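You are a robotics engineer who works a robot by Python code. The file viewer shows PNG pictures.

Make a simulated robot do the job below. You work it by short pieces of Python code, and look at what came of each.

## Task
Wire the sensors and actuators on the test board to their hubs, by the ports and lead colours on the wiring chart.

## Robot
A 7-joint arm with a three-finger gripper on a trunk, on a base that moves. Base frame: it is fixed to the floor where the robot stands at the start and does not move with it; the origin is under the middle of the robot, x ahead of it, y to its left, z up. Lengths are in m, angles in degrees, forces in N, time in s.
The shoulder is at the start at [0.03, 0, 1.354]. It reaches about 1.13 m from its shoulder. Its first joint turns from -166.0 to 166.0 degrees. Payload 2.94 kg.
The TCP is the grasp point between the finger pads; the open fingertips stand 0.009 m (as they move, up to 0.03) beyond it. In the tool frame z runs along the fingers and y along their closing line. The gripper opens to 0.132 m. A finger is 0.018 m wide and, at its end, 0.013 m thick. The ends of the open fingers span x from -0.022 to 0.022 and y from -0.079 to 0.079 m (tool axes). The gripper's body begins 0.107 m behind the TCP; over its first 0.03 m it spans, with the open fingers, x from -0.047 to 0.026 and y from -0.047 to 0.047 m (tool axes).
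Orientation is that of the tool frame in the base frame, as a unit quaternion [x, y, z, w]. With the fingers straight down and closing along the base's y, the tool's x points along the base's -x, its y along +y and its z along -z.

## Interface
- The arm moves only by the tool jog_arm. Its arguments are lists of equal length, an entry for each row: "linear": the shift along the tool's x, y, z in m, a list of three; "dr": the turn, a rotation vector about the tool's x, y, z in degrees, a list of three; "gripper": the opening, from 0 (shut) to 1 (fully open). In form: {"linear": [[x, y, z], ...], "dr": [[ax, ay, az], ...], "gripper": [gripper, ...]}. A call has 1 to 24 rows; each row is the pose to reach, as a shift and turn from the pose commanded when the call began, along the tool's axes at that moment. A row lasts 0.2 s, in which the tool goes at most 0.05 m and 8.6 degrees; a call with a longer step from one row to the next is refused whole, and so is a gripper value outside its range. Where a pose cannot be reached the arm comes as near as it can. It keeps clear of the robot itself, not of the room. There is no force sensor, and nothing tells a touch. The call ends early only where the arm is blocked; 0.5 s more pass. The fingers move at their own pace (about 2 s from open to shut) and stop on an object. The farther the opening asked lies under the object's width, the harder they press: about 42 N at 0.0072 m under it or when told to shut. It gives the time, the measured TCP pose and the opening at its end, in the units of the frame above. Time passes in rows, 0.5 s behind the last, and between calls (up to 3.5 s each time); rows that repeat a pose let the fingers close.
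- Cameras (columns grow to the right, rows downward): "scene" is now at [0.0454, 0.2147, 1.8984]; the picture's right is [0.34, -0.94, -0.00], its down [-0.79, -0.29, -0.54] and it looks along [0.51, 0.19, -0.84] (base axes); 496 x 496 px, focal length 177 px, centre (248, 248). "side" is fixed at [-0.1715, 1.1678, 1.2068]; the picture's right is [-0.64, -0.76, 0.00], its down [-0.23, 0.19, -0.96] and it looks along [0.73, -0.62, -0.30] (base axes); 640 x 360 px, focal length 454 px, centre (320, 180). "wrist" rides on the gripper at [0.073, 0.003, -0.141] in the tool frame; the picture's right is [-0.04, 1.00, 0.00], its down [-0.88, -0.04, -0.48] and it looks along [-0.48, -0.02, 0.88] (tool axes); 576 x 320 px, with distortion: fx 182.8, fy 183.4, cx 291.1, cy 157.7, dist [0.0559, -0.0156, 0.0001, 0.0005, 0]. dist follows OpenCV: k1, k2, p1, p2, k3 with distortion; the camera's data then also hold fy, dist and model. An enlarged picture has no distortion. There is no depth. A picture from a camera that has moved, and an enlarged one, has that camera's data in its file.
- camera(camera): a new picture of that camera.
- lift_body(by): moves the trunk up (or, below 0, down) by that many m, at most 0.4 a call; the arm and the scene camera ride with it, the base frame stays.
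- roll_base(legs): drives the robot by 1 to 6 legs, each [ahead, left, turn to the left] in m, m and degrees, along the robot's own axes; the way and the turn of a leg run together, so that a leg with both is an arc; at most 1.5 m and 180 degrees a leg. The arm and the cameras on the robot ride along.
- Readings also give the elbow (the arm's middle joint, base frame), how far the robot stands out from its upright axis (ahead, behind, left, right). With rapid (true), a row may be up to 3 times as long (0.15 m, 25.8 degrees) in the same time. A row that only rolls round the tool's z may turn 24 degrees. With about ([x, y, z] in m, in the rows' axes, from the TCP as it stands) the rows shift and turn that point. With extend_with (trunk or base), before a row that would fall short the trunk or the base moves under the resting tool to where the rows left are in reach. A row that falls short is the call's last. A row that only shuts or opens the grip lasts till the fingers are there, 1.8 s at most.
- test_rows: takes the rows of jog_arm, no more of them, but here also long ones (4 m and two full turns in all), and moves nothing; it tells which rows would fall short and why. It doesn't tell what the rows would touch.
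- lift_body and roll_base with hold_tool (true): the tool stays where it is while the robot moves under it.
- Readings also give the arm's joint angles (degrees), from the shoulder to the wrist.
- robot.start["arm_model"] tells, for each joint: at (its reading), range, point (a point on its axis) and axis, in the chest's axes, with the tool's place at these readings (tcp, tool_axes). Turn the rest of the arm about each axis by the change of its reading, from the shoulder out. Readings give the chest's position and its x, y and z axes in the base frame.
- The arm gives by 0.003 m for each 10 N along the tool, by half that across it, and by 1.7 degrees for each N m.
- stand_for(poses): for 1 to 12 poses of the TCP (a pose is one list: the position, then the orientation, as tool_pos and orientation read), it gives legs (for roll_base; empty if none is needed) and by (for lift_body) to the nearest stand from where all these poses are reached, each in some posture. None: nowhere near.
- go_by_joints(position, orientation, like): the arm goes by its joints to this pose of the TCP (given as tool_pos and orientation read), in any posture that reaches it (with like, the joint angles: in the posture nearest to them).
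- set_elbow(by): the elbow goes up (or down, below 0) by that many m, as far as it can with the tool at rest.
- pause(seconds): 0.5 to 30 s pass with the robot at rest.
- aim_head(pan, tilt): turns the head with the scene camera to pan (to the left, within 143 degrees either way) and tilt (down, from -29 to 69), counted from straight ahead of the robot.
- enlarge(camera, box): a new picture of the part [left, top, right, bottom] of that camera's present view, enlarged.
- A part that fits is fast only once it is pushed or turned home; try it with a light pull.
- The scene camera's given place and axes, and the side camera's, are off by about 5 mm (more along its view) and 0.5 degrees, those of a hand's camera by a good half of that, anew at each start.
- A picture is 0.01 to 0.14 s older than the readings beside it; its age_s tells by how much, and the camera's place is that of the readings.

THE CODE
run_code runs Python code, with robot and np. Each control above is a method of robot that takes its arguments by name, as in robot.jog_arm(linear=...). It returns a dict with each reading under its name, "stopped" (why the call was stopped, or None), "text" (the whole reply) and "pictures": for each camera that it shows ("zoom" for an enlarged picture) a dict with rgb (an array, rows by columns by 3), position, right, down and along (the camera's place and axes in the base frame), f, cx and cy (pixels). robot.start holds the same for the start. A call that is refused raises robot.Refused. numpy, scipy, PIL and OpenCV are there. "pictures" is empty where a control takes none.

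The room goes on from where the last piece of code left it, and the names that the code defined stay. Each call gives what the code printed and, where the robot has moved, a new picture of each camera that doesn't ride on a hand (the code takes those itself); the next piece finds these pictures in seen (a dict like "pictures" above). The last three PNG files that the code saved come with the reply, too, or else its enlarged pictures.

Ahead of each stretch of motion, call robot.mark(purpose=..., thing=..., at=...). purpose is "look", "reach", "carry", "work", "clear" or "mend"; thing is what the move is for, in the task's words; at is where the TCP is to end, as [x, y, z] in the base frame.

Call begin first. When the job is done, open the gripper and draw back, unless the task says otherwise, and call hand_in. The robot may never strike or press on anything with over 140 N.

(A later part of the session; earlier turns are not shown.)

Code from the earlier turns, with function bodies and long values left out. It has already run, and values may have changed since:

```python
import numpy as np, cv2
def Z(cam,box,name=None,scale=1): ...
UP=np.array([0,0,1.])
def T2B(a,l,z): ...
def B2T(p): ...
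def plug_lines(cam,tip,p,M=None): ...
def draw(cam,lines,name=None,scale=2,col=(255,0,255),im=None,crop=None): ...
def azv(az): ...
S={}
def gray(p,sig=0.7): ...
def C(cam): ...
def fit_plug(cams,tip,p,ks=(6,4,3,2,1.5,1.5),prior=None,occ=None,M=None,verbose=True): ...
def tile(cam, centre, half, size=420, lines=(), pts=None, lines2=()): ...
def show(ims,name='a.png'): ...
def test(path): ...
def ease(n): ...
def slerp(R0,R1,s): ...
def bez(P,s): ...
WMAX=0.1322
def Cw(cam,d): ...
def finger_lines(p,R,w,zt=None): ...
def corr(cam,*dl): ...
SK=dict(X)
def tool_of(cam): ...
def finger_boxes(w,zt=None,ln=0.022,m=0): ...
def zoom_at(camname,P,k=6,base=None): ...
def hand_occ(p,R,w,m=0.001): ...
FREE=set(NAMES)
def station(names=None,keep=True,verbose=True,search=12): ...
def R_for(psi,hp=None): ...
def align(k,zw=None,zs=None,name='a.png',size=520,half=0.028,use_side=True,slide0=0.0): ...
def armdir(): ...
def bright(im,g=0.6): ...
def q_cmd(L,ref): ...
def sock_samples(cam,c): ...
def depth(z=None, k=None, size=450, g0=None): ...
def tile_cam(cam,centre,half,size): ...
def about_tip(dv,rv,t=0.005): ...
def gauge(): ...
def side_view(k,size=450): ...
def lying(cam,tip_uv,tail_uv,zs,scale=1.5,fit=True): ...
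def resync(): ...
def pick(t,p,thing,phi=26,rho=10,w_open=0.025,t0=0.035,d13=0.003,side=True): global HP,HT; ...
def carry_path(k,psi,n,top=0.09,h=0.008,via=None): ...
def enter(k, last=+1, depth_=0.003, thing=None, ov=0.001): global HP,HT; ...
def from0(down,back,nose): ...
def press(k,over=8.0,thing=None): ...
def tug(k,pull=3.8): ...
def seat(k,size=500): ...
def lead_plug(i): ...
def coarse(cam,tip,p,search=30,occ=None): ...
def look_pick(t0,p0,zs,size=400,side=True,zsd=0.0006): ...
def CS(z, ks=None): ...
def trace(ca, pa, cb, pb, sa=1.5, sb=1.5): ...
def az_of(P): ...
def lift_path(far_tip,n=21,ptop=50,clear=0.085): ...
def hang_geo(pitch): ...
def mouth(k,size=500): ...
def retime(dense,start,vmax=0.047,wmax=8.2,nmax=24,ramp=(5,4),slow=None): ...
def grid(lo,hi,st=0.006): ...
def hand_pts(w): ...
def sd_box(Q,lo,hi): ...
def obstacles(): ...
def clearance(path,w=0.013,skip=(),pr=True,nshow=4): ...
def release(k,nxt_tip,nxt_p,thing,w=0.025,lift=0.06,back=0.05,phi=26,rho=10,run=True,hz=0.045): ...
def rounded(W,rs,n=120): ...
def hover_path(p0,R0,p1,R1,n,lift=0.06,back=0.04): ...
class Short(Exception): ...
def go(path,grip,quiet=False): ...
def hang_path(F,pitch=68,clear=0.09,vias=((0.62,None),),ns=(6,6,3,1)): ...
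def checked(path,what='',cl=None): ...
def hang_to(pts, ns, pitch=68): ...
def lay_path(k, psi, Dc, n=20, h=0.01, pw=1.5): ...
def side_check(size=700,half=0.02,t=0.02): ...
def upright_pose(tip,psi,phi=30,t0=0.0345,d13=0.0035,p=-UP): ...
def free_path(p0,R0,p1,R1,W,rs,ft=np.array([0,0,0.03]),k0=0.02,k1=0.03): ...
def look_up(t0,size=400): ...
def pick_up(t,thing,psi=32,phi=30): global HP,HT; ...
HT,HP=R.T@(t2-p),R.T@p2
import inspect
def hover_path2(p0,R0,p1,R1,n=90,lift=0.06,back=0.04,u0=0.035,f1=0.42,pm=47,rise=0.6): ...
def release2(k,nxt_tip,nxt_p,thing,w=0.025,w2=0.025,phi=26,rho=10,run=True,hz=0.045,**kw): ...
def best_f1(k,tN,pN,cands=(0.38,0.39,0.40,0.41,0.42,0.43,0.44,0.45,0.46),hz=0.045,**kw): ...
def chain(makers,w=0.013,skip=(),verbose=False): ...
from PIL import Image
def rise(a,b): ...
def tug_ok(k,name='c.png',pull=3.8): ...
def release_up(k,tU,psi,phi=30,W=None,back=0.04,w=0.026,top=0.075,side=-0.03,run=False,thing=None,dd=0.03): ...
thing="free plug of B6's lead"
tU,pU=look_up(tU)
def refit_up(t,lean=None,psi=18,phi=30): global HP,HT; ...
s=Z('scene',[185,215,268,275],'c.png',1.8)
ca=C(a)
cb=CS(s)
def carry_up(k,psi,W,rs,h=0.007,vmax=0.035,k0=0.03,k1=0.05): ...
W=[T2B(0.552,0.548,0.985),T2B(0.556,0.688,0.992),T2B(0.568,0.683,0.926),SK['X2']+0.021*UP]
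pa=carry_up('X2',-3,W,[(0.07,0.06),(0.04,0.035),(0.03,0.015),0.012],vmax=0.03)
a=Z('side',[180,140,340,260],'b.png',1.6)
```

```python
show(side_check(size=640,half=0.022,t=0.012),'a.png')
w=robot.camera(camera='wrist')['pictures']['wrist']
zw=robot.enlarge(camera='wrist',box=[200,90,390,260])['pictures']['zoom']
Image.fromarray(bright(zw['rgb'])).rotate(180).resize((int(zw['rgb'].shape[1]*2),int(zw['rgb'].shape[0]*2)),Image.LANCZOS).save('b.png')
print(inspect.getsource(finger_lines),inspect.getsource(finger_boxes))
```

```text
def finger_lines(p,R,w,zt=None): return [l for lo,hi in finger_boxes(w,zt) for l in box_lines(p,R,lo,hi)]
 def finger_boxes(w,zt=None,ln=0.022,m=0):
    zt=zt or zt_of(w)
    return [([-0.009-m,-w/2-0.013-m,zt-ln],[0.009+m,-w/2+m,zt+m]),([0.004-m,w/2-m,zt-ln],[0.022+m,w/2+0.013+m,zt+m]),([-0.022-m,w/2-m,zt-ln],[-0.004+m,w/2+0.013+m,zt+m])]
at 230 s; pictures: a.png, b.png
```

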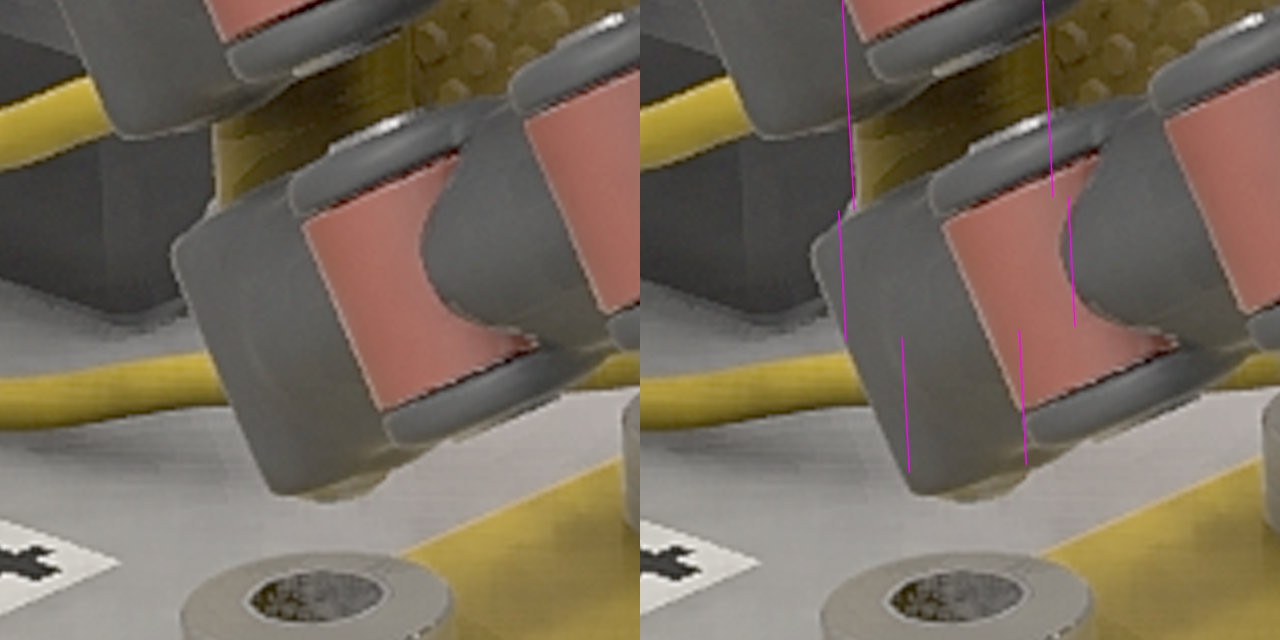

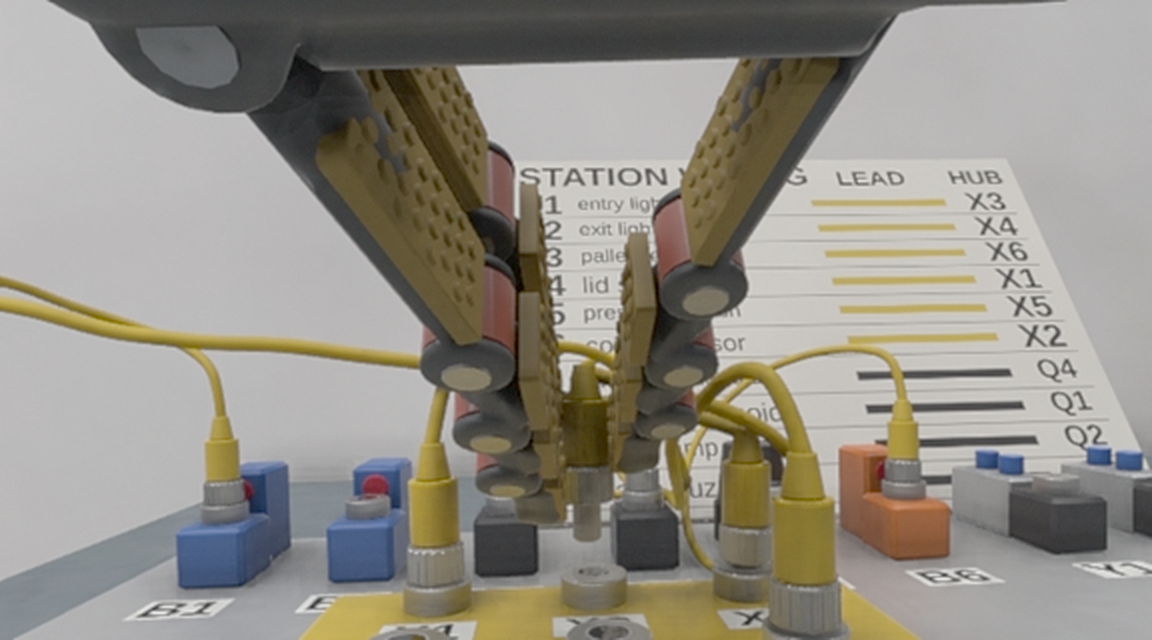

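```python
cs=C(zoom_at('side',S['tip']+0.008*UP,6));ctr=S['tip']+0.000*UP
vs=SK['X2']-S['cw']['position'];vs/=np.linalg.norm(vs)
out=[]
for sl in (None,0.001,0,-0.001):
    a0=bright(tile(cs,ctr,0.009,400))
    if sl is not None:
        pl=plug_lines(cs,S['tip']+sl*vs,S['pp']);a0=draw(dict(cs,**tile_cam(cs,ctr,0.009,400)),pl[:2]+pl[8:9],scale=1,im=a0.copy())
    out.append(a0)
show(out,'a.png')
im=tile(cs,S['tip']+0.02*UP,0.035,700,lines=plug_lines(cs,S['tip'],S['pp'])[:6],lines2=finger_lines(S['fp'],S['fR'],S['w']));show([im],'b.png')
```

```text
at 230 s; pictures: a.png, b.png
```

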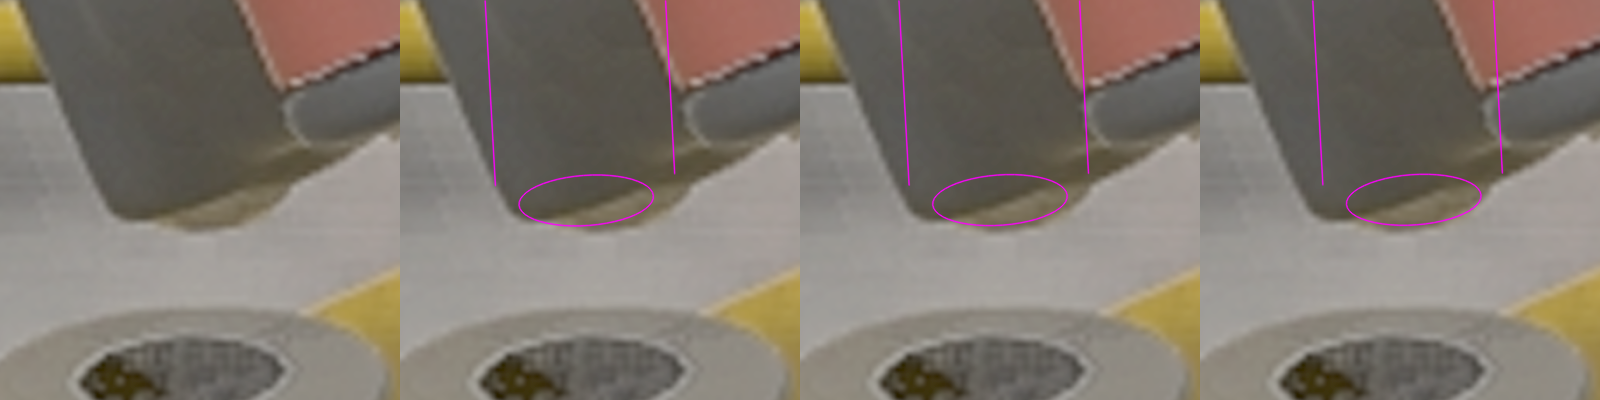

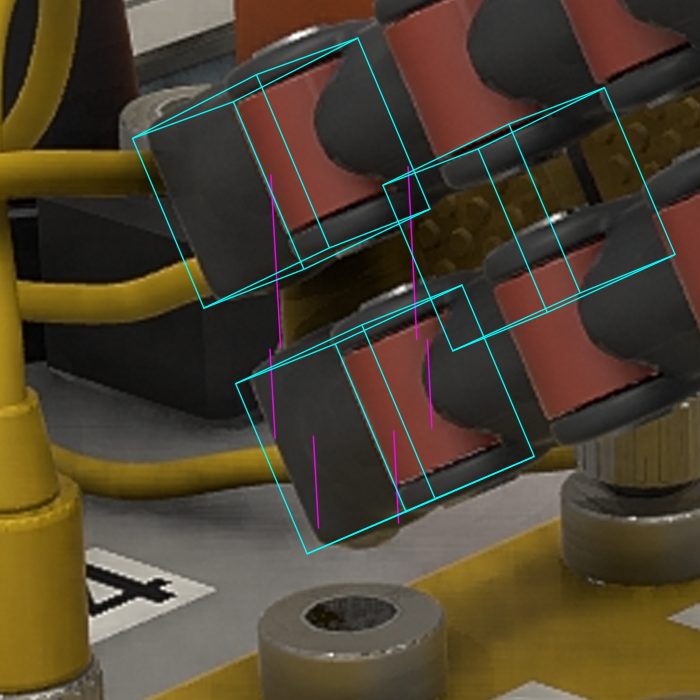

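```python
S['tip']=S['tip']-0.0002*vs
enter('X2',last=-1,thing="yellow lead's plug into X2")
show(mouth('X2'),'a.png')
```

```text
aim fwd 1.2 left -4.0 (asked -3.2)
t 231.4 w 0.0131 q [-25.2  41.4  47.9  75.4  58.6 -52.7 -16.4] tcp [0.5731 0.6808 0.9383] err mm [ 0.1 -0.6  4.9] deg [ 0.01 -0.34 -0.19]
  gauge: rock 5.7 mrad, nose-up 0.24 deg, lag fwd -0.4 left -0.5 up 4.9
at 231 s; pictures: scene, side, a.png
```

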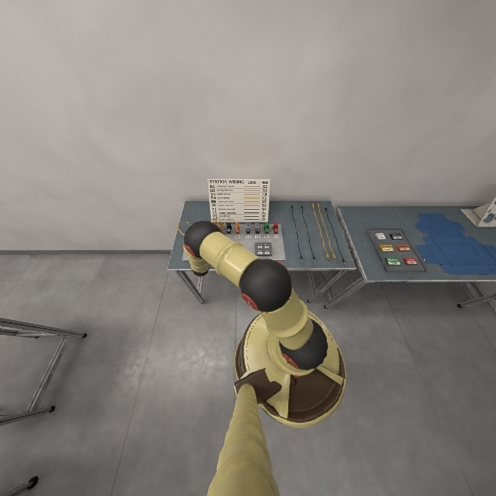

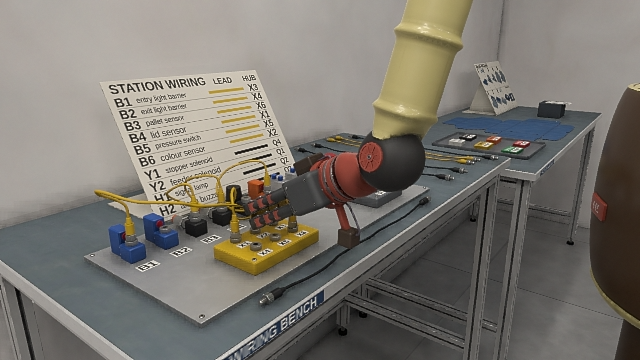

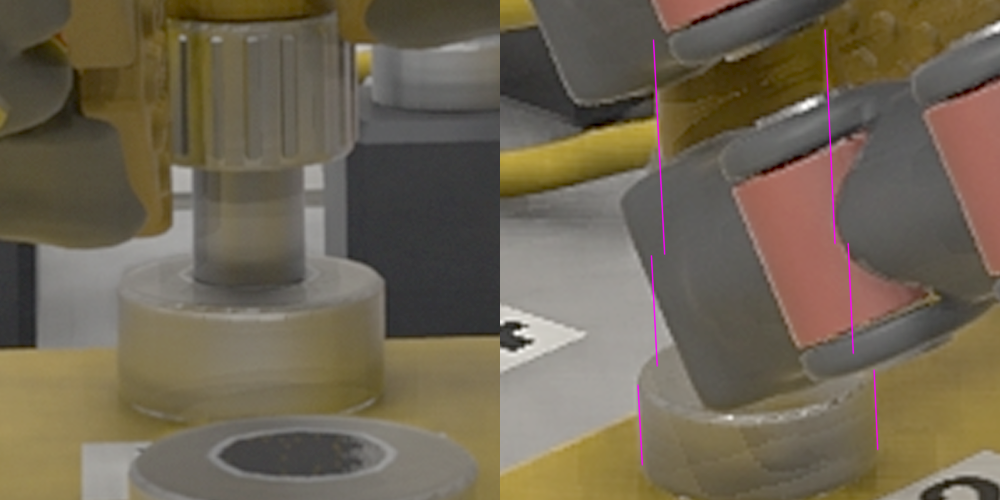

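```python
press('X2',over=8,thing="yellow lead's plug into X2")
show(seat('X2'),'a.png')
```

```text
t 233.5 w 0.013 q [-25.1  42.5  48.   74.4  57.9 -52.4 -15.7] tcp [0.5725 0.6827 0.9302] err mm [ 0.9  3.3 12.3] deg [ 0.66 -1.05  0.01]
  gauge: rock 4.2 mrad, nose-up 1.20 deg, lag fwd 3.0 left 1.6 up 12.3
at 234 s; pictures: scene, side, a.png
```

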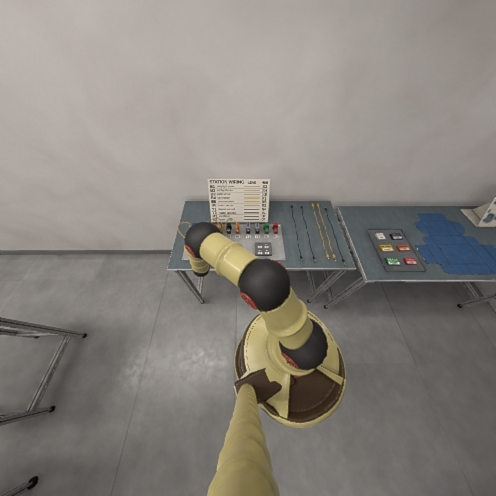

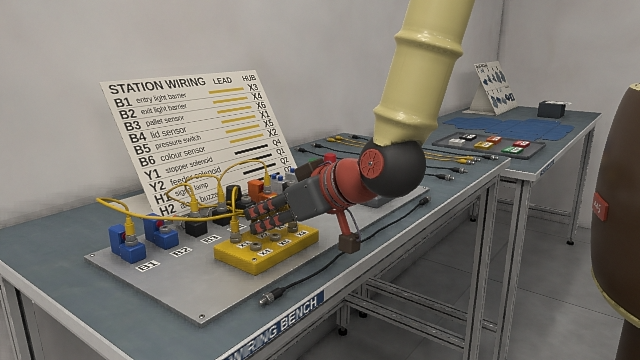

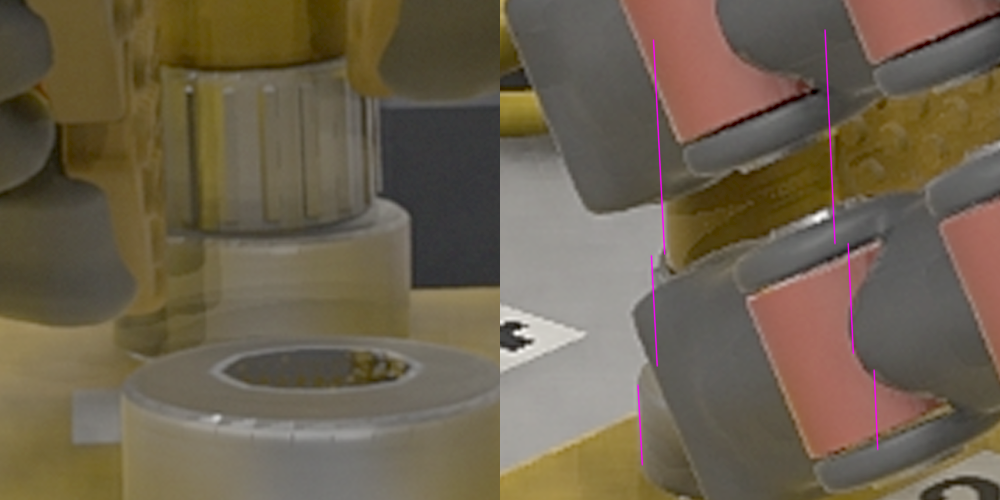

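```python
def rise(a,b,rows=(130,225),cols=(130,290)):
    A0=gray(dict(rgb=a),1.0)[rows[0]:rows[1],cols[0]:cols[1]];B0=gray(dict(rgb=b),1.0);r=cv2.matchTemplate(B0[rows[0]-20:330,cols[0]-10:cols[1]+10],A0,cv2.TM_CCOEFF_NORMED);j=np.unravel_index(r.argmax(),r.shape);return (j[0]-20)/330*32
def rise2(a,b):
    # the ring's right part and the hub around it, against the plug's collar
    return rise(a,b,(168,260),(150,300))-rise(a,b,(30,140),(110,240))
def tug_ok(k,name='c.png',pull=3.2):
    z0=S['tp'][2];a=seat(k,330);tug(k,pull);b=seat(k,330);show([a[0],b[0],a[1],b[1]],name);S['seat0']=a
    dy=rise2(a[0],b[0]);print('rose: reading %.1f mm, picture %.1f mm'%((S['tp'][2]-z0)*1e3,dy));return (S['tp'][2]-z0)<0.0016 and dy<0.6
print(tug_ok('X2',pull=3.2))
```

```text
t 234.6 w 0.013 q [-25.2  42.2  48.1  74.8  58.2 -52.6 -15.4] tcp [0.5726 0.6814 0.9295] err mm [-0.6 -0.4  1.1] deg [ 0.45  0.39 -0.33]
  gauge: rock 6.7 mrad, nose-up 0.06 deg, lag fwd -0.7 left 0.1 up 1.1
rose: reading -0.7 mm, picture 0.2 mm
True
at 235 s; pictures: scene, side, c.png
```

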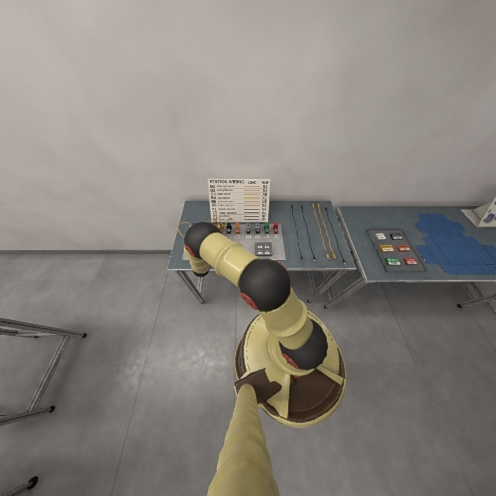

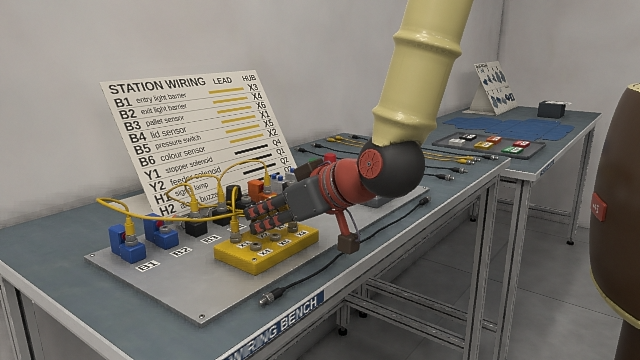

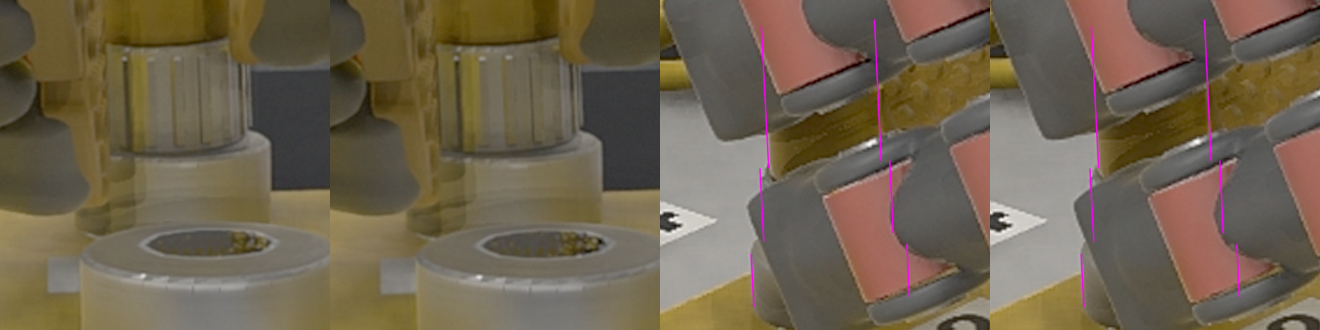

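```python
b=seat('X2',330);print('creep',rise2(S['seat0'][0],b[0]))
zw=zoom_at('wrist',SK['X3']+0.03*UP,3)
Image.fromarray(bright(zw['rgb'])).rotate(180).resize((int(zw['rgb'].shape[1]*2),int(zw['rgb'].shape[0]*2)),Image.LANCZOS).save('b.png')
s=Z('scene',[190,220,250,265],'c.png',1.8)
a=Z('side',[215,175,322,255],'a.png',1.8)
```

```text
creep 0.19393939393939394
at 235 s; pictures: b.png, c.png, a.png
```

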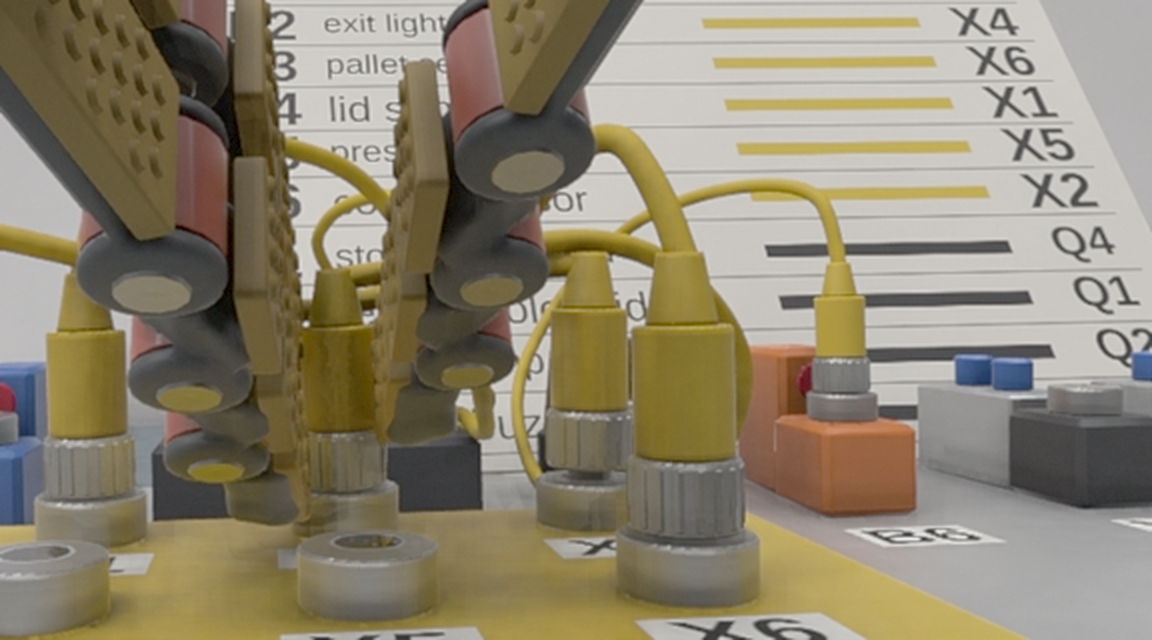

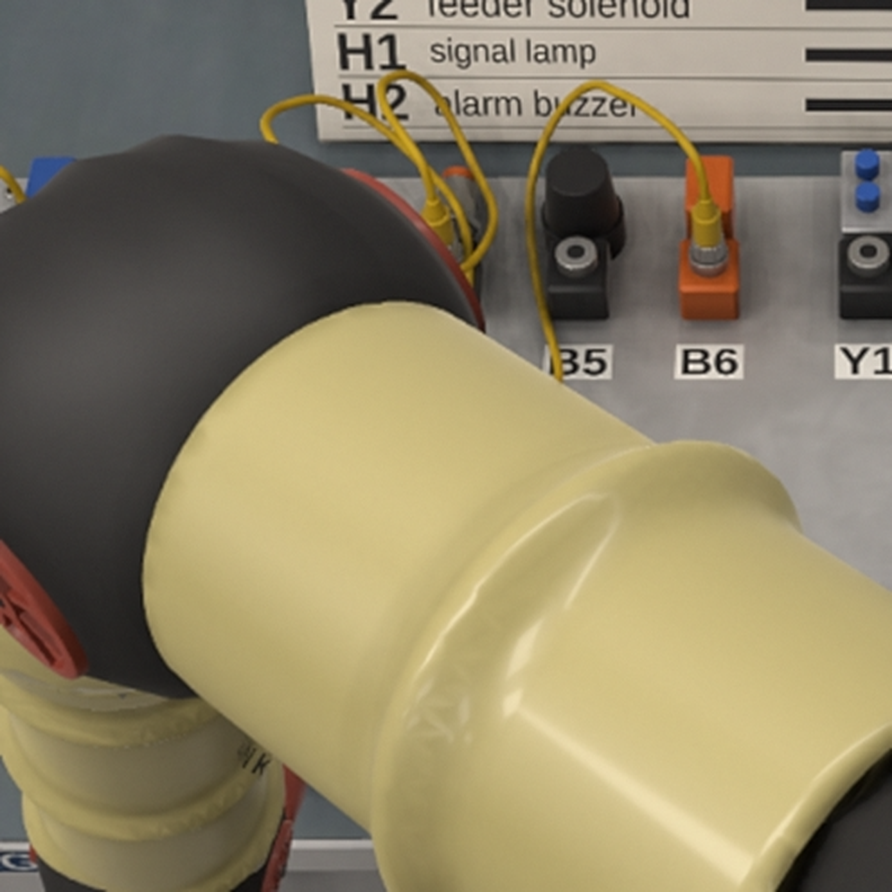

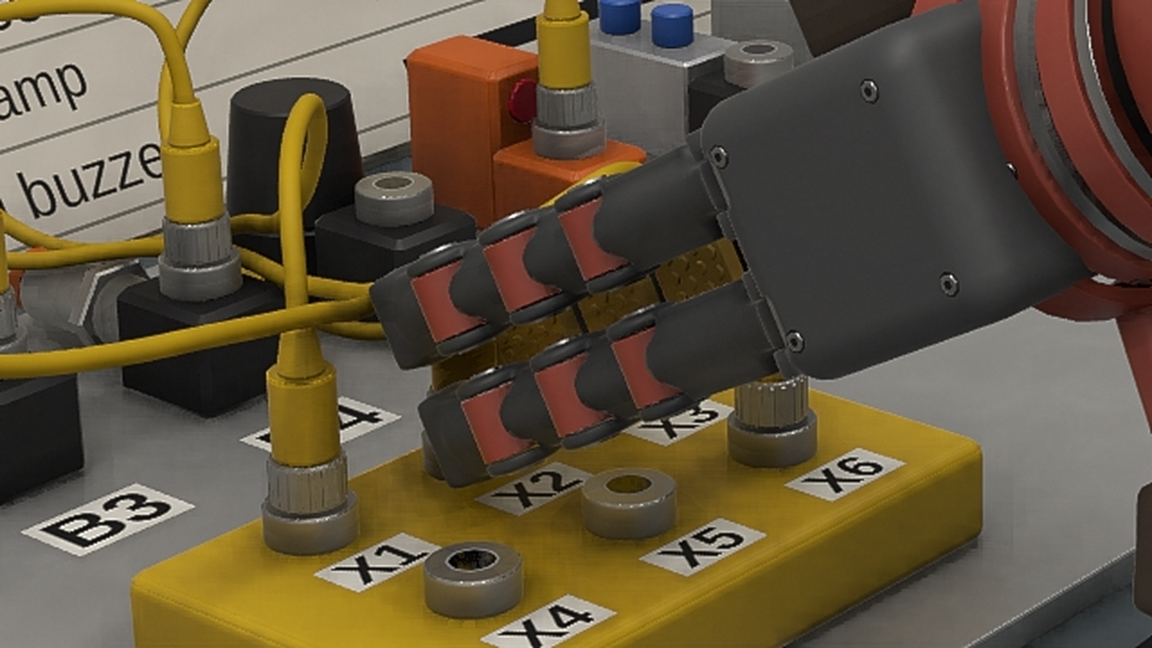

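```python
k='X2';D=11-S['in0']['depth']*1e3;pn,Rn=from0(D,0,0)
t3=SK['X3']-0.009*UP
gp,gR,_,_=upright_pose(t3,80,32);pre=gp-0.06*gR[:,2];ft=np.array([0,0,0.03]);P0=pn+Rn@ft;P1=pre+gR@ft;print(B2T(P0),B2T(P1))
W=[P0-0.055*Rn[:,2],T2B(0.525,0.665,1.0),T2B(0.565,0.575,1.0),P1-0.015*gR[:,2]]
pa=retime(free_path(pn,Rn,pre,gR,W,[0.02,0.05,0.04,0.012],k0=0.06,k1=0.02),(pn,Rn),ramp=(5,4),vmax=0.04)
path=[(pn,Rn),(pn,Rn)]+pa
P=chain([lambda:path],w=0.021,skip=('plugX2','ringX2'));print(test(path))
for p,R in pa: print(B2T(p+R@ft).round(3),'psi %.0f'%np.degrees(np.arctan2(*B2T(R[:,2])[1::-1])),end=' ');clearance([(p,R)],0.021,skip=('plugX2','ringX2'),nshow=2)
```

```text
[0.59921471 0.6800176  0.91084565] [0.58987375 0.58675924 0.9475505 ]
-- 19 [0.03  7.923]
max dq [ 7.  6.  3.  6. 16.  2.  6.] min [-29.  26.  34.  80. -91. -57. -13.] max [ 21.  49.  45. 105.  59. -53.  23.] end [ 19.  46.  34.  80. -90. -56.  23.   0.] err 0.0
   min|J6| 52.7
clear: fingers-hubX 1 mm @0; fingers-plugX6 5 mm @3; fingers-plugX1 7 mm @0; fingers-ringX5 7 mm @0
every row is in reach
[0.596 0.68  0.913] psi -3 clear: fingers-hubX 2 mm @0; fingers-plugX6 5 mm @0
[0.587 0.681 0.918] psi -3 clear: fingers-plugX6 5 mm @0; fingers-hubX 8 mm @0
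[0.569 0.682 0.928] psi -3 clear: fingers-plugX6 7 mm @0; fingers-ringX5 10 mm @0
[0.547 0.679 0.949] psi -3 clear: fingers-plugX6 13 mm @0; fingers-ringX5 32 mm @0
[0.537 0.671 0.973] psi 4 clear: fingers-plugX6 25 mm @0; fingers-ringX5 58 mm @0
[0.535 0.661 0.985] psi 12 clear: fingers-plugX6 36 mm @0; fingers-plugX3 65 mm @0
[0.535 0.65  0.993] psi 20 clear: fingers-plugX6 42 mm @0; fingers-plugX3 67 mm @0
[0.538 0.639 0.997] psi 28 clear: fingers-plugX6 41 mm @0; fingers-plugX3 68 mm @0
[0.541 0.629 0.999] psi 36 clear: fingers-plugX6 42 mm @0; fingers-plugX3 69 mm @0
[0.546 0.618 1.   ] psi 44 clear: fingers-plugX6 44 mm @0; fingers-plugX3 69 mm @0
[0.551 0.608 1.   ] psi 52 clear: fingers-plugX6 47 mm @0; fingers-plugX3 70 mm @0
[0.556 0.596 0.998] psi 60 clear: fingers-plugX6 52 mm @0; fingers-plugX3 72 mm @0
[0.564 0.585 0.994] psi 68 clear: fingers-plugX6 58 mm @0; fingers-plugX3 73 mm @0
[0.574 0.576 0.982] psi 76 clear: fingers-plugX6 61 mm @0; fingers-plugX3 70 mm @0
[0.585 0.575 0.96 ] psi 80 clear: fingers-plugX6 53 mm @0; fingers-plugX3 57 mm @0
[0.589 0.583 0.95 ] psi 80 clear: fingers-plugX6 42 mm @0; fingers-plugX3 45 mm @0
[0.59  0.587 0.948] psi 80 clear: fingers-plugX6 38 mm @0; fingers-plugX3 40 mm @0
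at 235 s; pictures: scene, side
```

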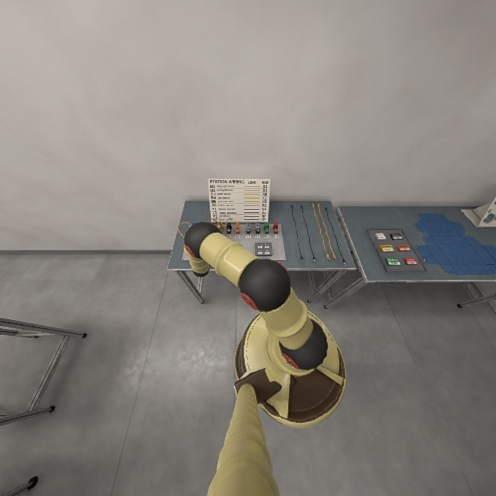

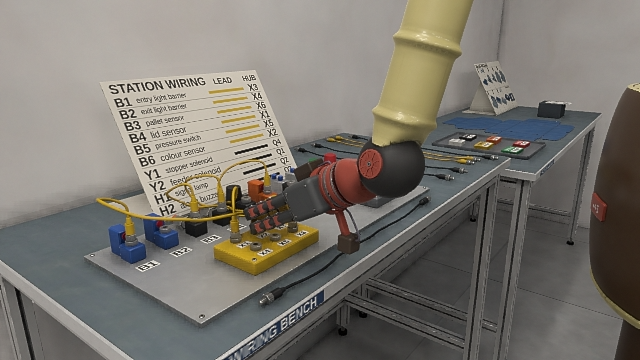

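```python
robot.mark(purpose='clear',thing='plug in X2',at=pn.tolist());go(path[:2],[0,0.021/WMAX],quiet=True);FREE.discard('X2')
robot.mark(purpose='mend',thing='plug in X3 that stands proud',at=gp.tolist());go(pa,0.021/WMAX)
zw=zoom_at('wrist',SK['X3']+0.025*UP,4)
Image.fromarray(bright(zw['rgb'])).rotate(180).resize((int(zw['rgb'].shape[1]*2),int(zw['rgb'].shape[0]*2)),Image.LANCZOS).save('b.png')
s=Z('scene',[190,220,250,265],'c.png',1.8)
a=Z('side',[215,175,322,255],'a.png',1.8)
```

```text
t 240.1 w 0.0211 q [ 19.2  41.5  40.8  77.4 -90.  -56.   23.9] tcp [0.5841 0.561  0.9672] err mm [-1.3 -0.7  3.7] deg [ 0.2   0.11 -0.13]
at 240 s; pictures: scene, side, b.png, c.png, a.png
```

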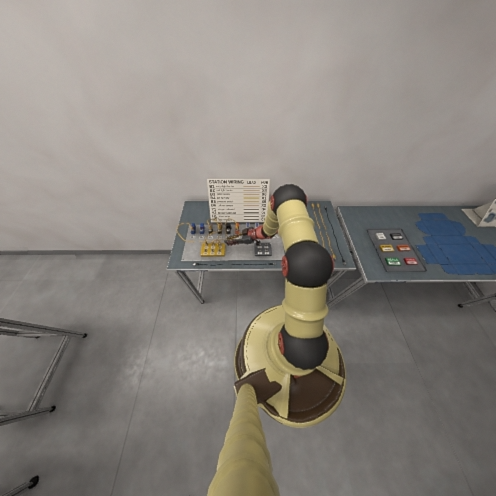

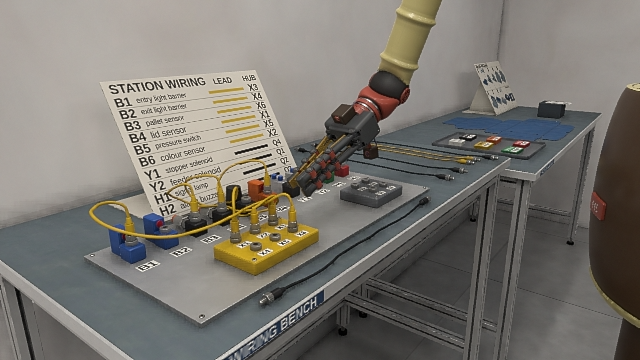

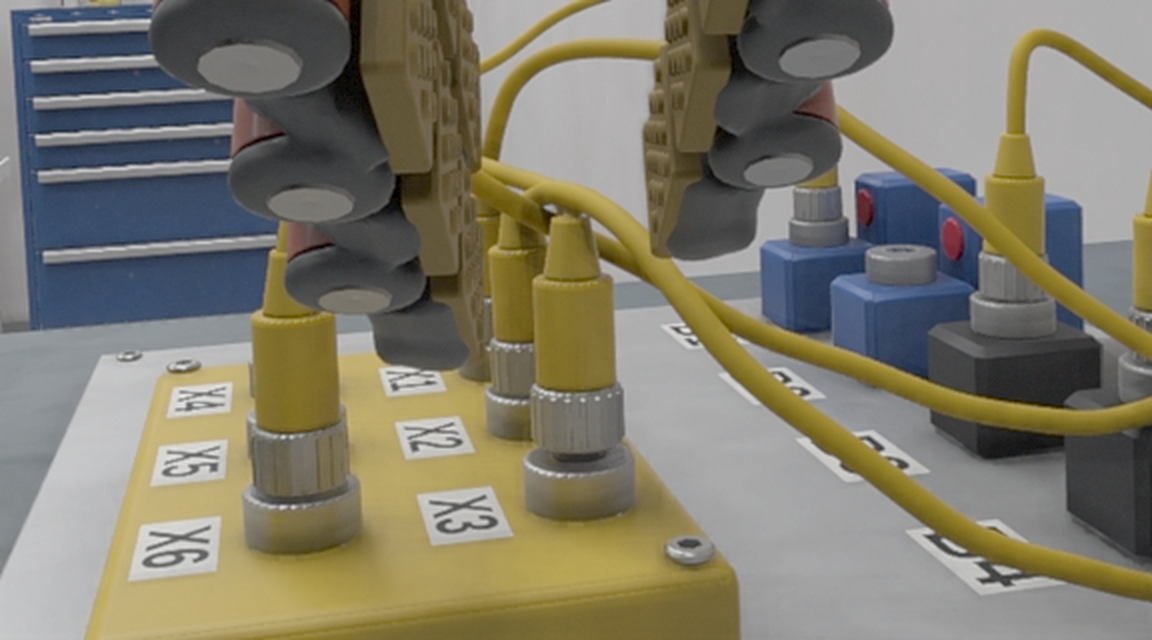

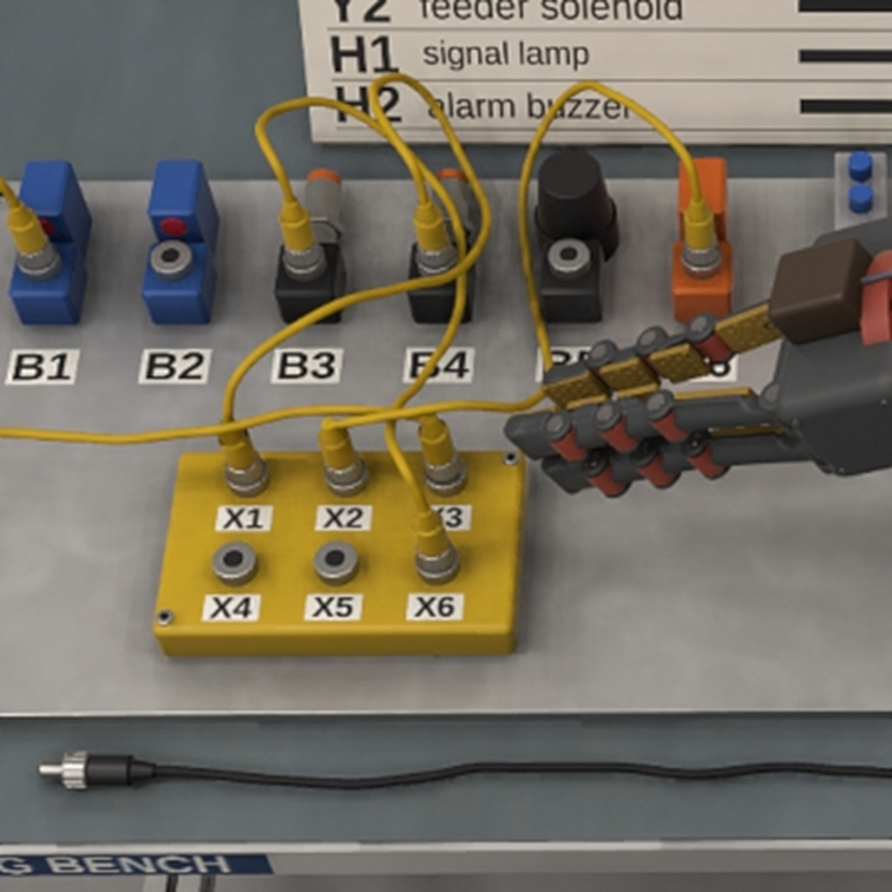

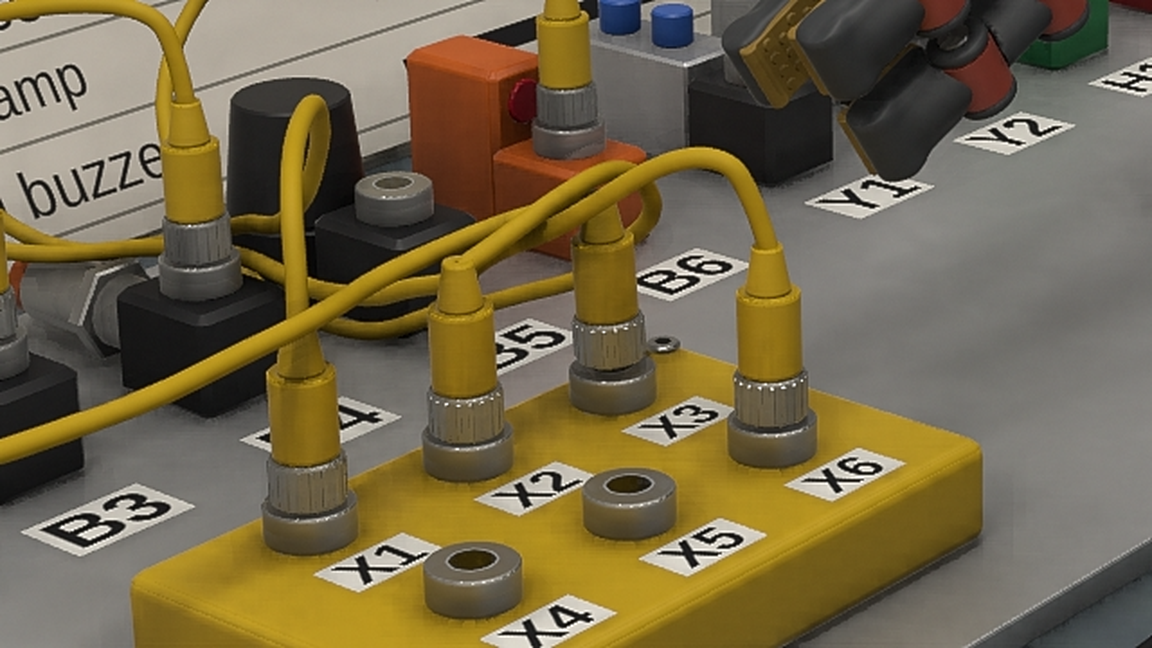

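```python
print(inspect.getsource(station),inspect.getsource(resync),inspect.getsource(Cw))
cs=C(zoom_at('side',SK['X3']+0.02*UP,6))
def occ_ring(k):
    return lambda o,P: (P[:,2]<SK[k][2]+0.003)|(P[:,2]>SK[k][2]+0.028)
t3,p3,_=fit_plug([cs],SK['X3']-0.009*UP,-UP,occ=occ_ring('X3'),prior=lambda t,q:np.r_[(t-0.009*q-SK['X3'])[:2]/0.0003,q[:2]/0.03],verbose=False)
print('X3 plug tip - socket',(B2T(t3-SK['X3'])*1e3).round(2),B2T(p3).round(3))
cw=C(zoom_at('wrist',SK['X3']+0.015*UP,6));p,R=tool_of(cw);occ=hand_occ(p,R,S['w'])
o=coarse(cw,t3,p3,30,occ);dist=(t3+0.02*UP-cw['position'])@cw['along'];cw=corr(cw,np.r_[-o*dist/cw['f'],0,0,0,0]);p,R=tool_of(cw);ho=hand_occ(p,R,S['w']);orr=occ_ring('X3')
t2,p2,_=fit_plug([cw],t3,p3,occ=lambda o,P:ho(o,P)|orr(o,P),ks=(3,2,1.5),prior=lambda a,q:np.r_[(a-t3)/0.002,(q-p3)/0.02],verbose=False)
S['fp'],S['fR']=p-(t2-t3),R;print('depth by size',(B2T(t2-t3)*1e3).round(1),B2T(p2).round(3),'hand-cmd',(B2T(S['fp']-S['cp'])*1e3).round(1))
cs2=C(zoom_at('side',S['fp']+R@np.array([0,0,0.03]),6))
show([tile(cw,t2+0.022*UP,0.035,500,lines=plug_lines(cw,t2,p2))[::-1,::-1],tile(cs,t3+0.025*UP,0.035,500,lines=plug_lines(cs,t3,p3)),tile(cs2,S['fp']+R@np.array([0,0,0.03]),0.035,500,lines2=finger_lines(S['fp'],S['fR'],S['w']))],'a.png')
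```

```text
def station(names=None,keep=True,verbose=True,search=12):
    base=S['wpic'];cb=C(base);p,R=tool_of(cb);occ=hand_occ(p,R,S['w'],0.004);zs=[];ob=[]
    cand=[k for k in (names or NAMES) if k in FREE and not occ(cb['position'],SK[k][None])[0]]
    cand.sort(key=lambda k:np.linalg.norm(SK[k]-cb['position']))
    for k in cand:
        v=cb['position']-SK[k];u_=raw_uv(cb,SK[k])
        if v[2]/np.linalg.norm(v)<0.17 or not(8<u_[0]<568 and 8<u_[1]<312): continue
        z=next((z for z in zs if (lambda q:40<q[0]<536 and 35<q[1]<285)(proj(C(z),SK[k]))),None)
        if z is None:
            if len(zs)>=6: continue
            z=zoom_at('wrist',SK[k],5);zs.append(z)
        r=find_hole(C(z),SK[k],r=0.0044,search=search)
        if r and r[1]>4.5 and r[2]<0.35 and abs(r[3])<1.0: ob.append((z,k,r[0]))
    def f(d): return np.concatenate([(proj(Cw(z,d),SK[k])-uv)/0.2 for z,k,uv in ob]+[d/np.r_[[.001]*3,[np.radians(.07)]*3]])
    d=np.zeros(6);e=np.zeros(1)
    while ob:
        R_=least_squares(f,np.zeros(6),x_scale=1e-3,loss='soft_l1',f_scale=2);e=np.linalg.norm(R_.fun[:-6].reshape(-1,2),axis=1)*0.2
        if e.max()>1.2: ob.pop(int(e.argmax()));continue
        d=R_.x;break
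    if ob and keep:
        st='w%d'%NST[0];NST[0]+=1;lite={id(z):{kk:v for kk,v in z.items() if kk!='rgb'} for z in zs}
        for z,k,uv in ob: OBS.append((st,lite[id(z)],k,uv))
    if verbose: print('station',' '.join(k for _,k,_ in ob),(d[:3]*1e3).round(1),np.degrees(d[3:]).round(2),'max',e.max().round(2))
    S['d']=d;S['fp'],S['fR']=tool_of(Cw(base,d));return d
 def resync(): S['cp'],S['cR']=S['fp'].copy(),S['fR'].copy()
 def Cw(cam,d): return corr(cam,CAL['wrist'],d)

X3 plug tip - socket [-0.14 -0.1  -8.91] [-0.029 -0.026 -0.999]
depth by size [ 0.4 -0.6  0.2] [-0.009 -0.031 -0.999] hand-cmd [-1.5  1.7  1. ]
at 240 s; pictures: a.png
```

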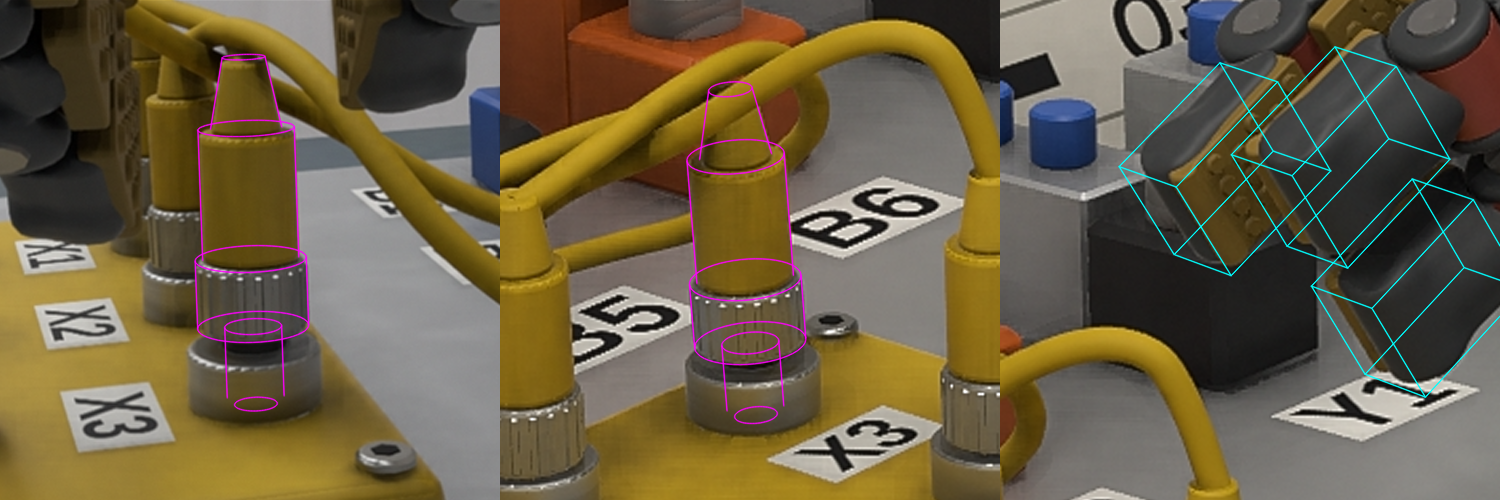

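```python
resync();t3c=SK['X3']-0.0089*UP
gp,gR,tip_t,pt=upright_pose(t3c,80,32)
path=[(bez([S['cp'],gp-0.035*gR[:,2],gp],s_),slerp(S['cR'],gR,s_)) for s_ in ease(7)]+[(gp,gR)]
clearance(path,0.021,skip=('plugX3','ringX3'));checked(path)
robot.mark(purpose='mend',thing='plug in X3 that stands proud',at=gp.tolist());go(path,[0.021/WMAX]*7+[0])
HT,HP=tip_t.copy(),pt.copy()
show(seat('X3'),'a.png')
zw=zoom_at('wrist',SK['X3']+0.02*UP,4)
Image.fromarray(bright(zw['rgb'])).rotate(180).resize((int(zw['rgb'].shape[1]*2),int(zw['rgb'].shape[0]*2)),Image.LANCZOS).save('b.png')
```

```text
clear: fingers-plugX6 6 mm @6; fingers-hubX 7 mm @6; fingers-ringX6 13 mm @6; fingers-plugX2 25 mm @6
 8 [0.013 0.055] every row is in reach
t 243.0 w 0.0137 q [ 14.2  46.8  40.3  72.5 -85.  -54.3  23.4] tcp [0.5956 0.6105 0.933 ] err mm [ 1.3 -1.3  1.3] deg [ 0.12 -0.34 -0.33]
at 243 s; pictures: scene, side, a.png, b.png
```

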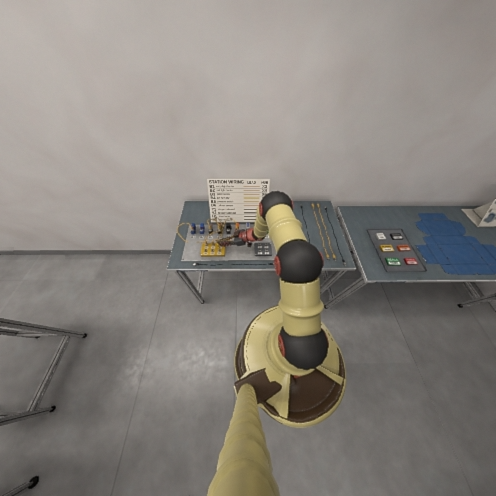

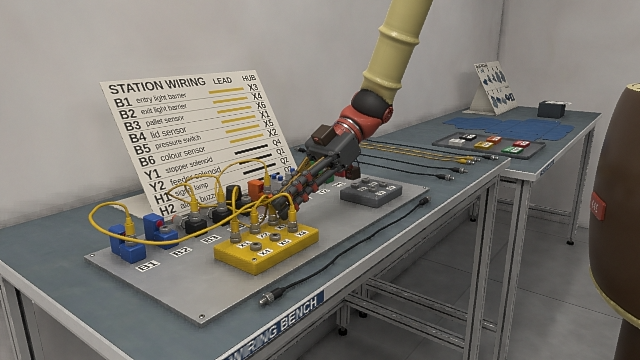

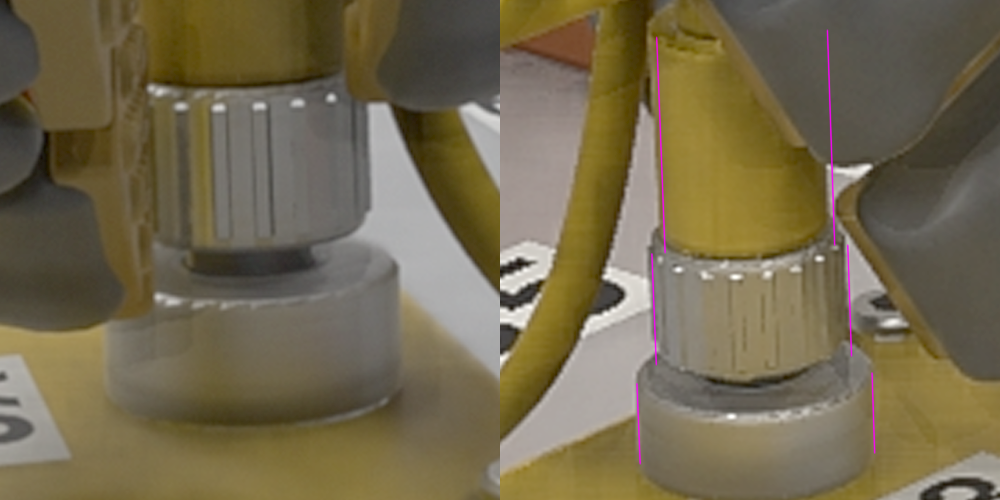

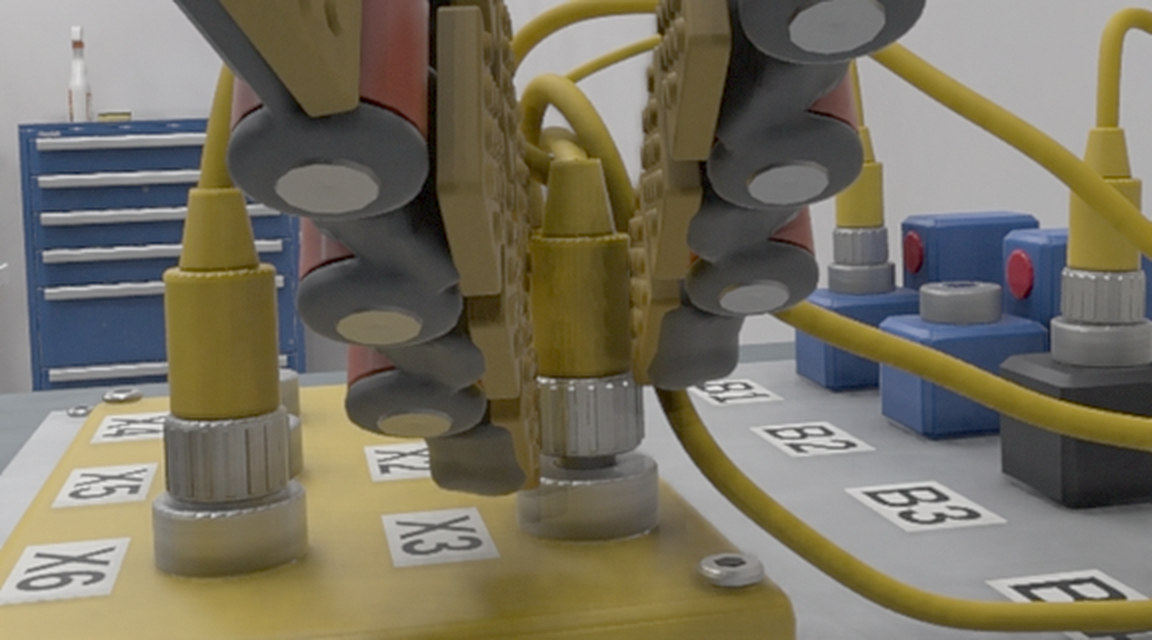

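```python
def press(k,over=8.0,thing=None,purpose='work'):
    s_=over/8;D=11-S['in0']['depth']*1e3
    rows=[r for r in [(3,0.3,.2),(6,1.0,.4)] if r[0]<D]+[(D+1*s_,2.0*s_*min(1,0.3+D/8),.6*s_*min(1,0.3+D/8)),(D+4*s_,3.0*s_,.8*s_),(D+6.5*s_,4.4*s_,1.0*s_),(D+8*s_,5.8*s_,1.0*s_),(D+8*s_,6.5*s_,1.0*s_),(D+8*s_,4.8*s_,1.0*s_),(D+8*s_,3*s_,1.0*s_)]
    path=[from0(*r) for r in rows]
    robot.mark(purpose=purpose,thing=thing or 'plug into '+k,at=path[-1][0].tolist());go(path,0);gauge()
S['in0']=dict(cp=S['cp'].copy(),cR=S['cR'].copy(),depth=0.0089)
press('X3',over=9,thing='plug in X3 that stands proud',purpose='mend')
show(seat('X3'),'a.png')
```

```text
t 244.5 w 0.0137 q [ 14.2  47.4  40.2  72.1 -84.9 -54.2  23.5] tcp [0.5953 0.61   0.9317] err mm [ 3.9 -2.  10.6] deg [ 1.12 -0.8  -0.45]
  gauge: rock 4.1 mrad, nose-up 0.95 deg, lag fwd 3.6 left -2.5 up 10.6
at 245 s; pictures: scene, side, a.png
```

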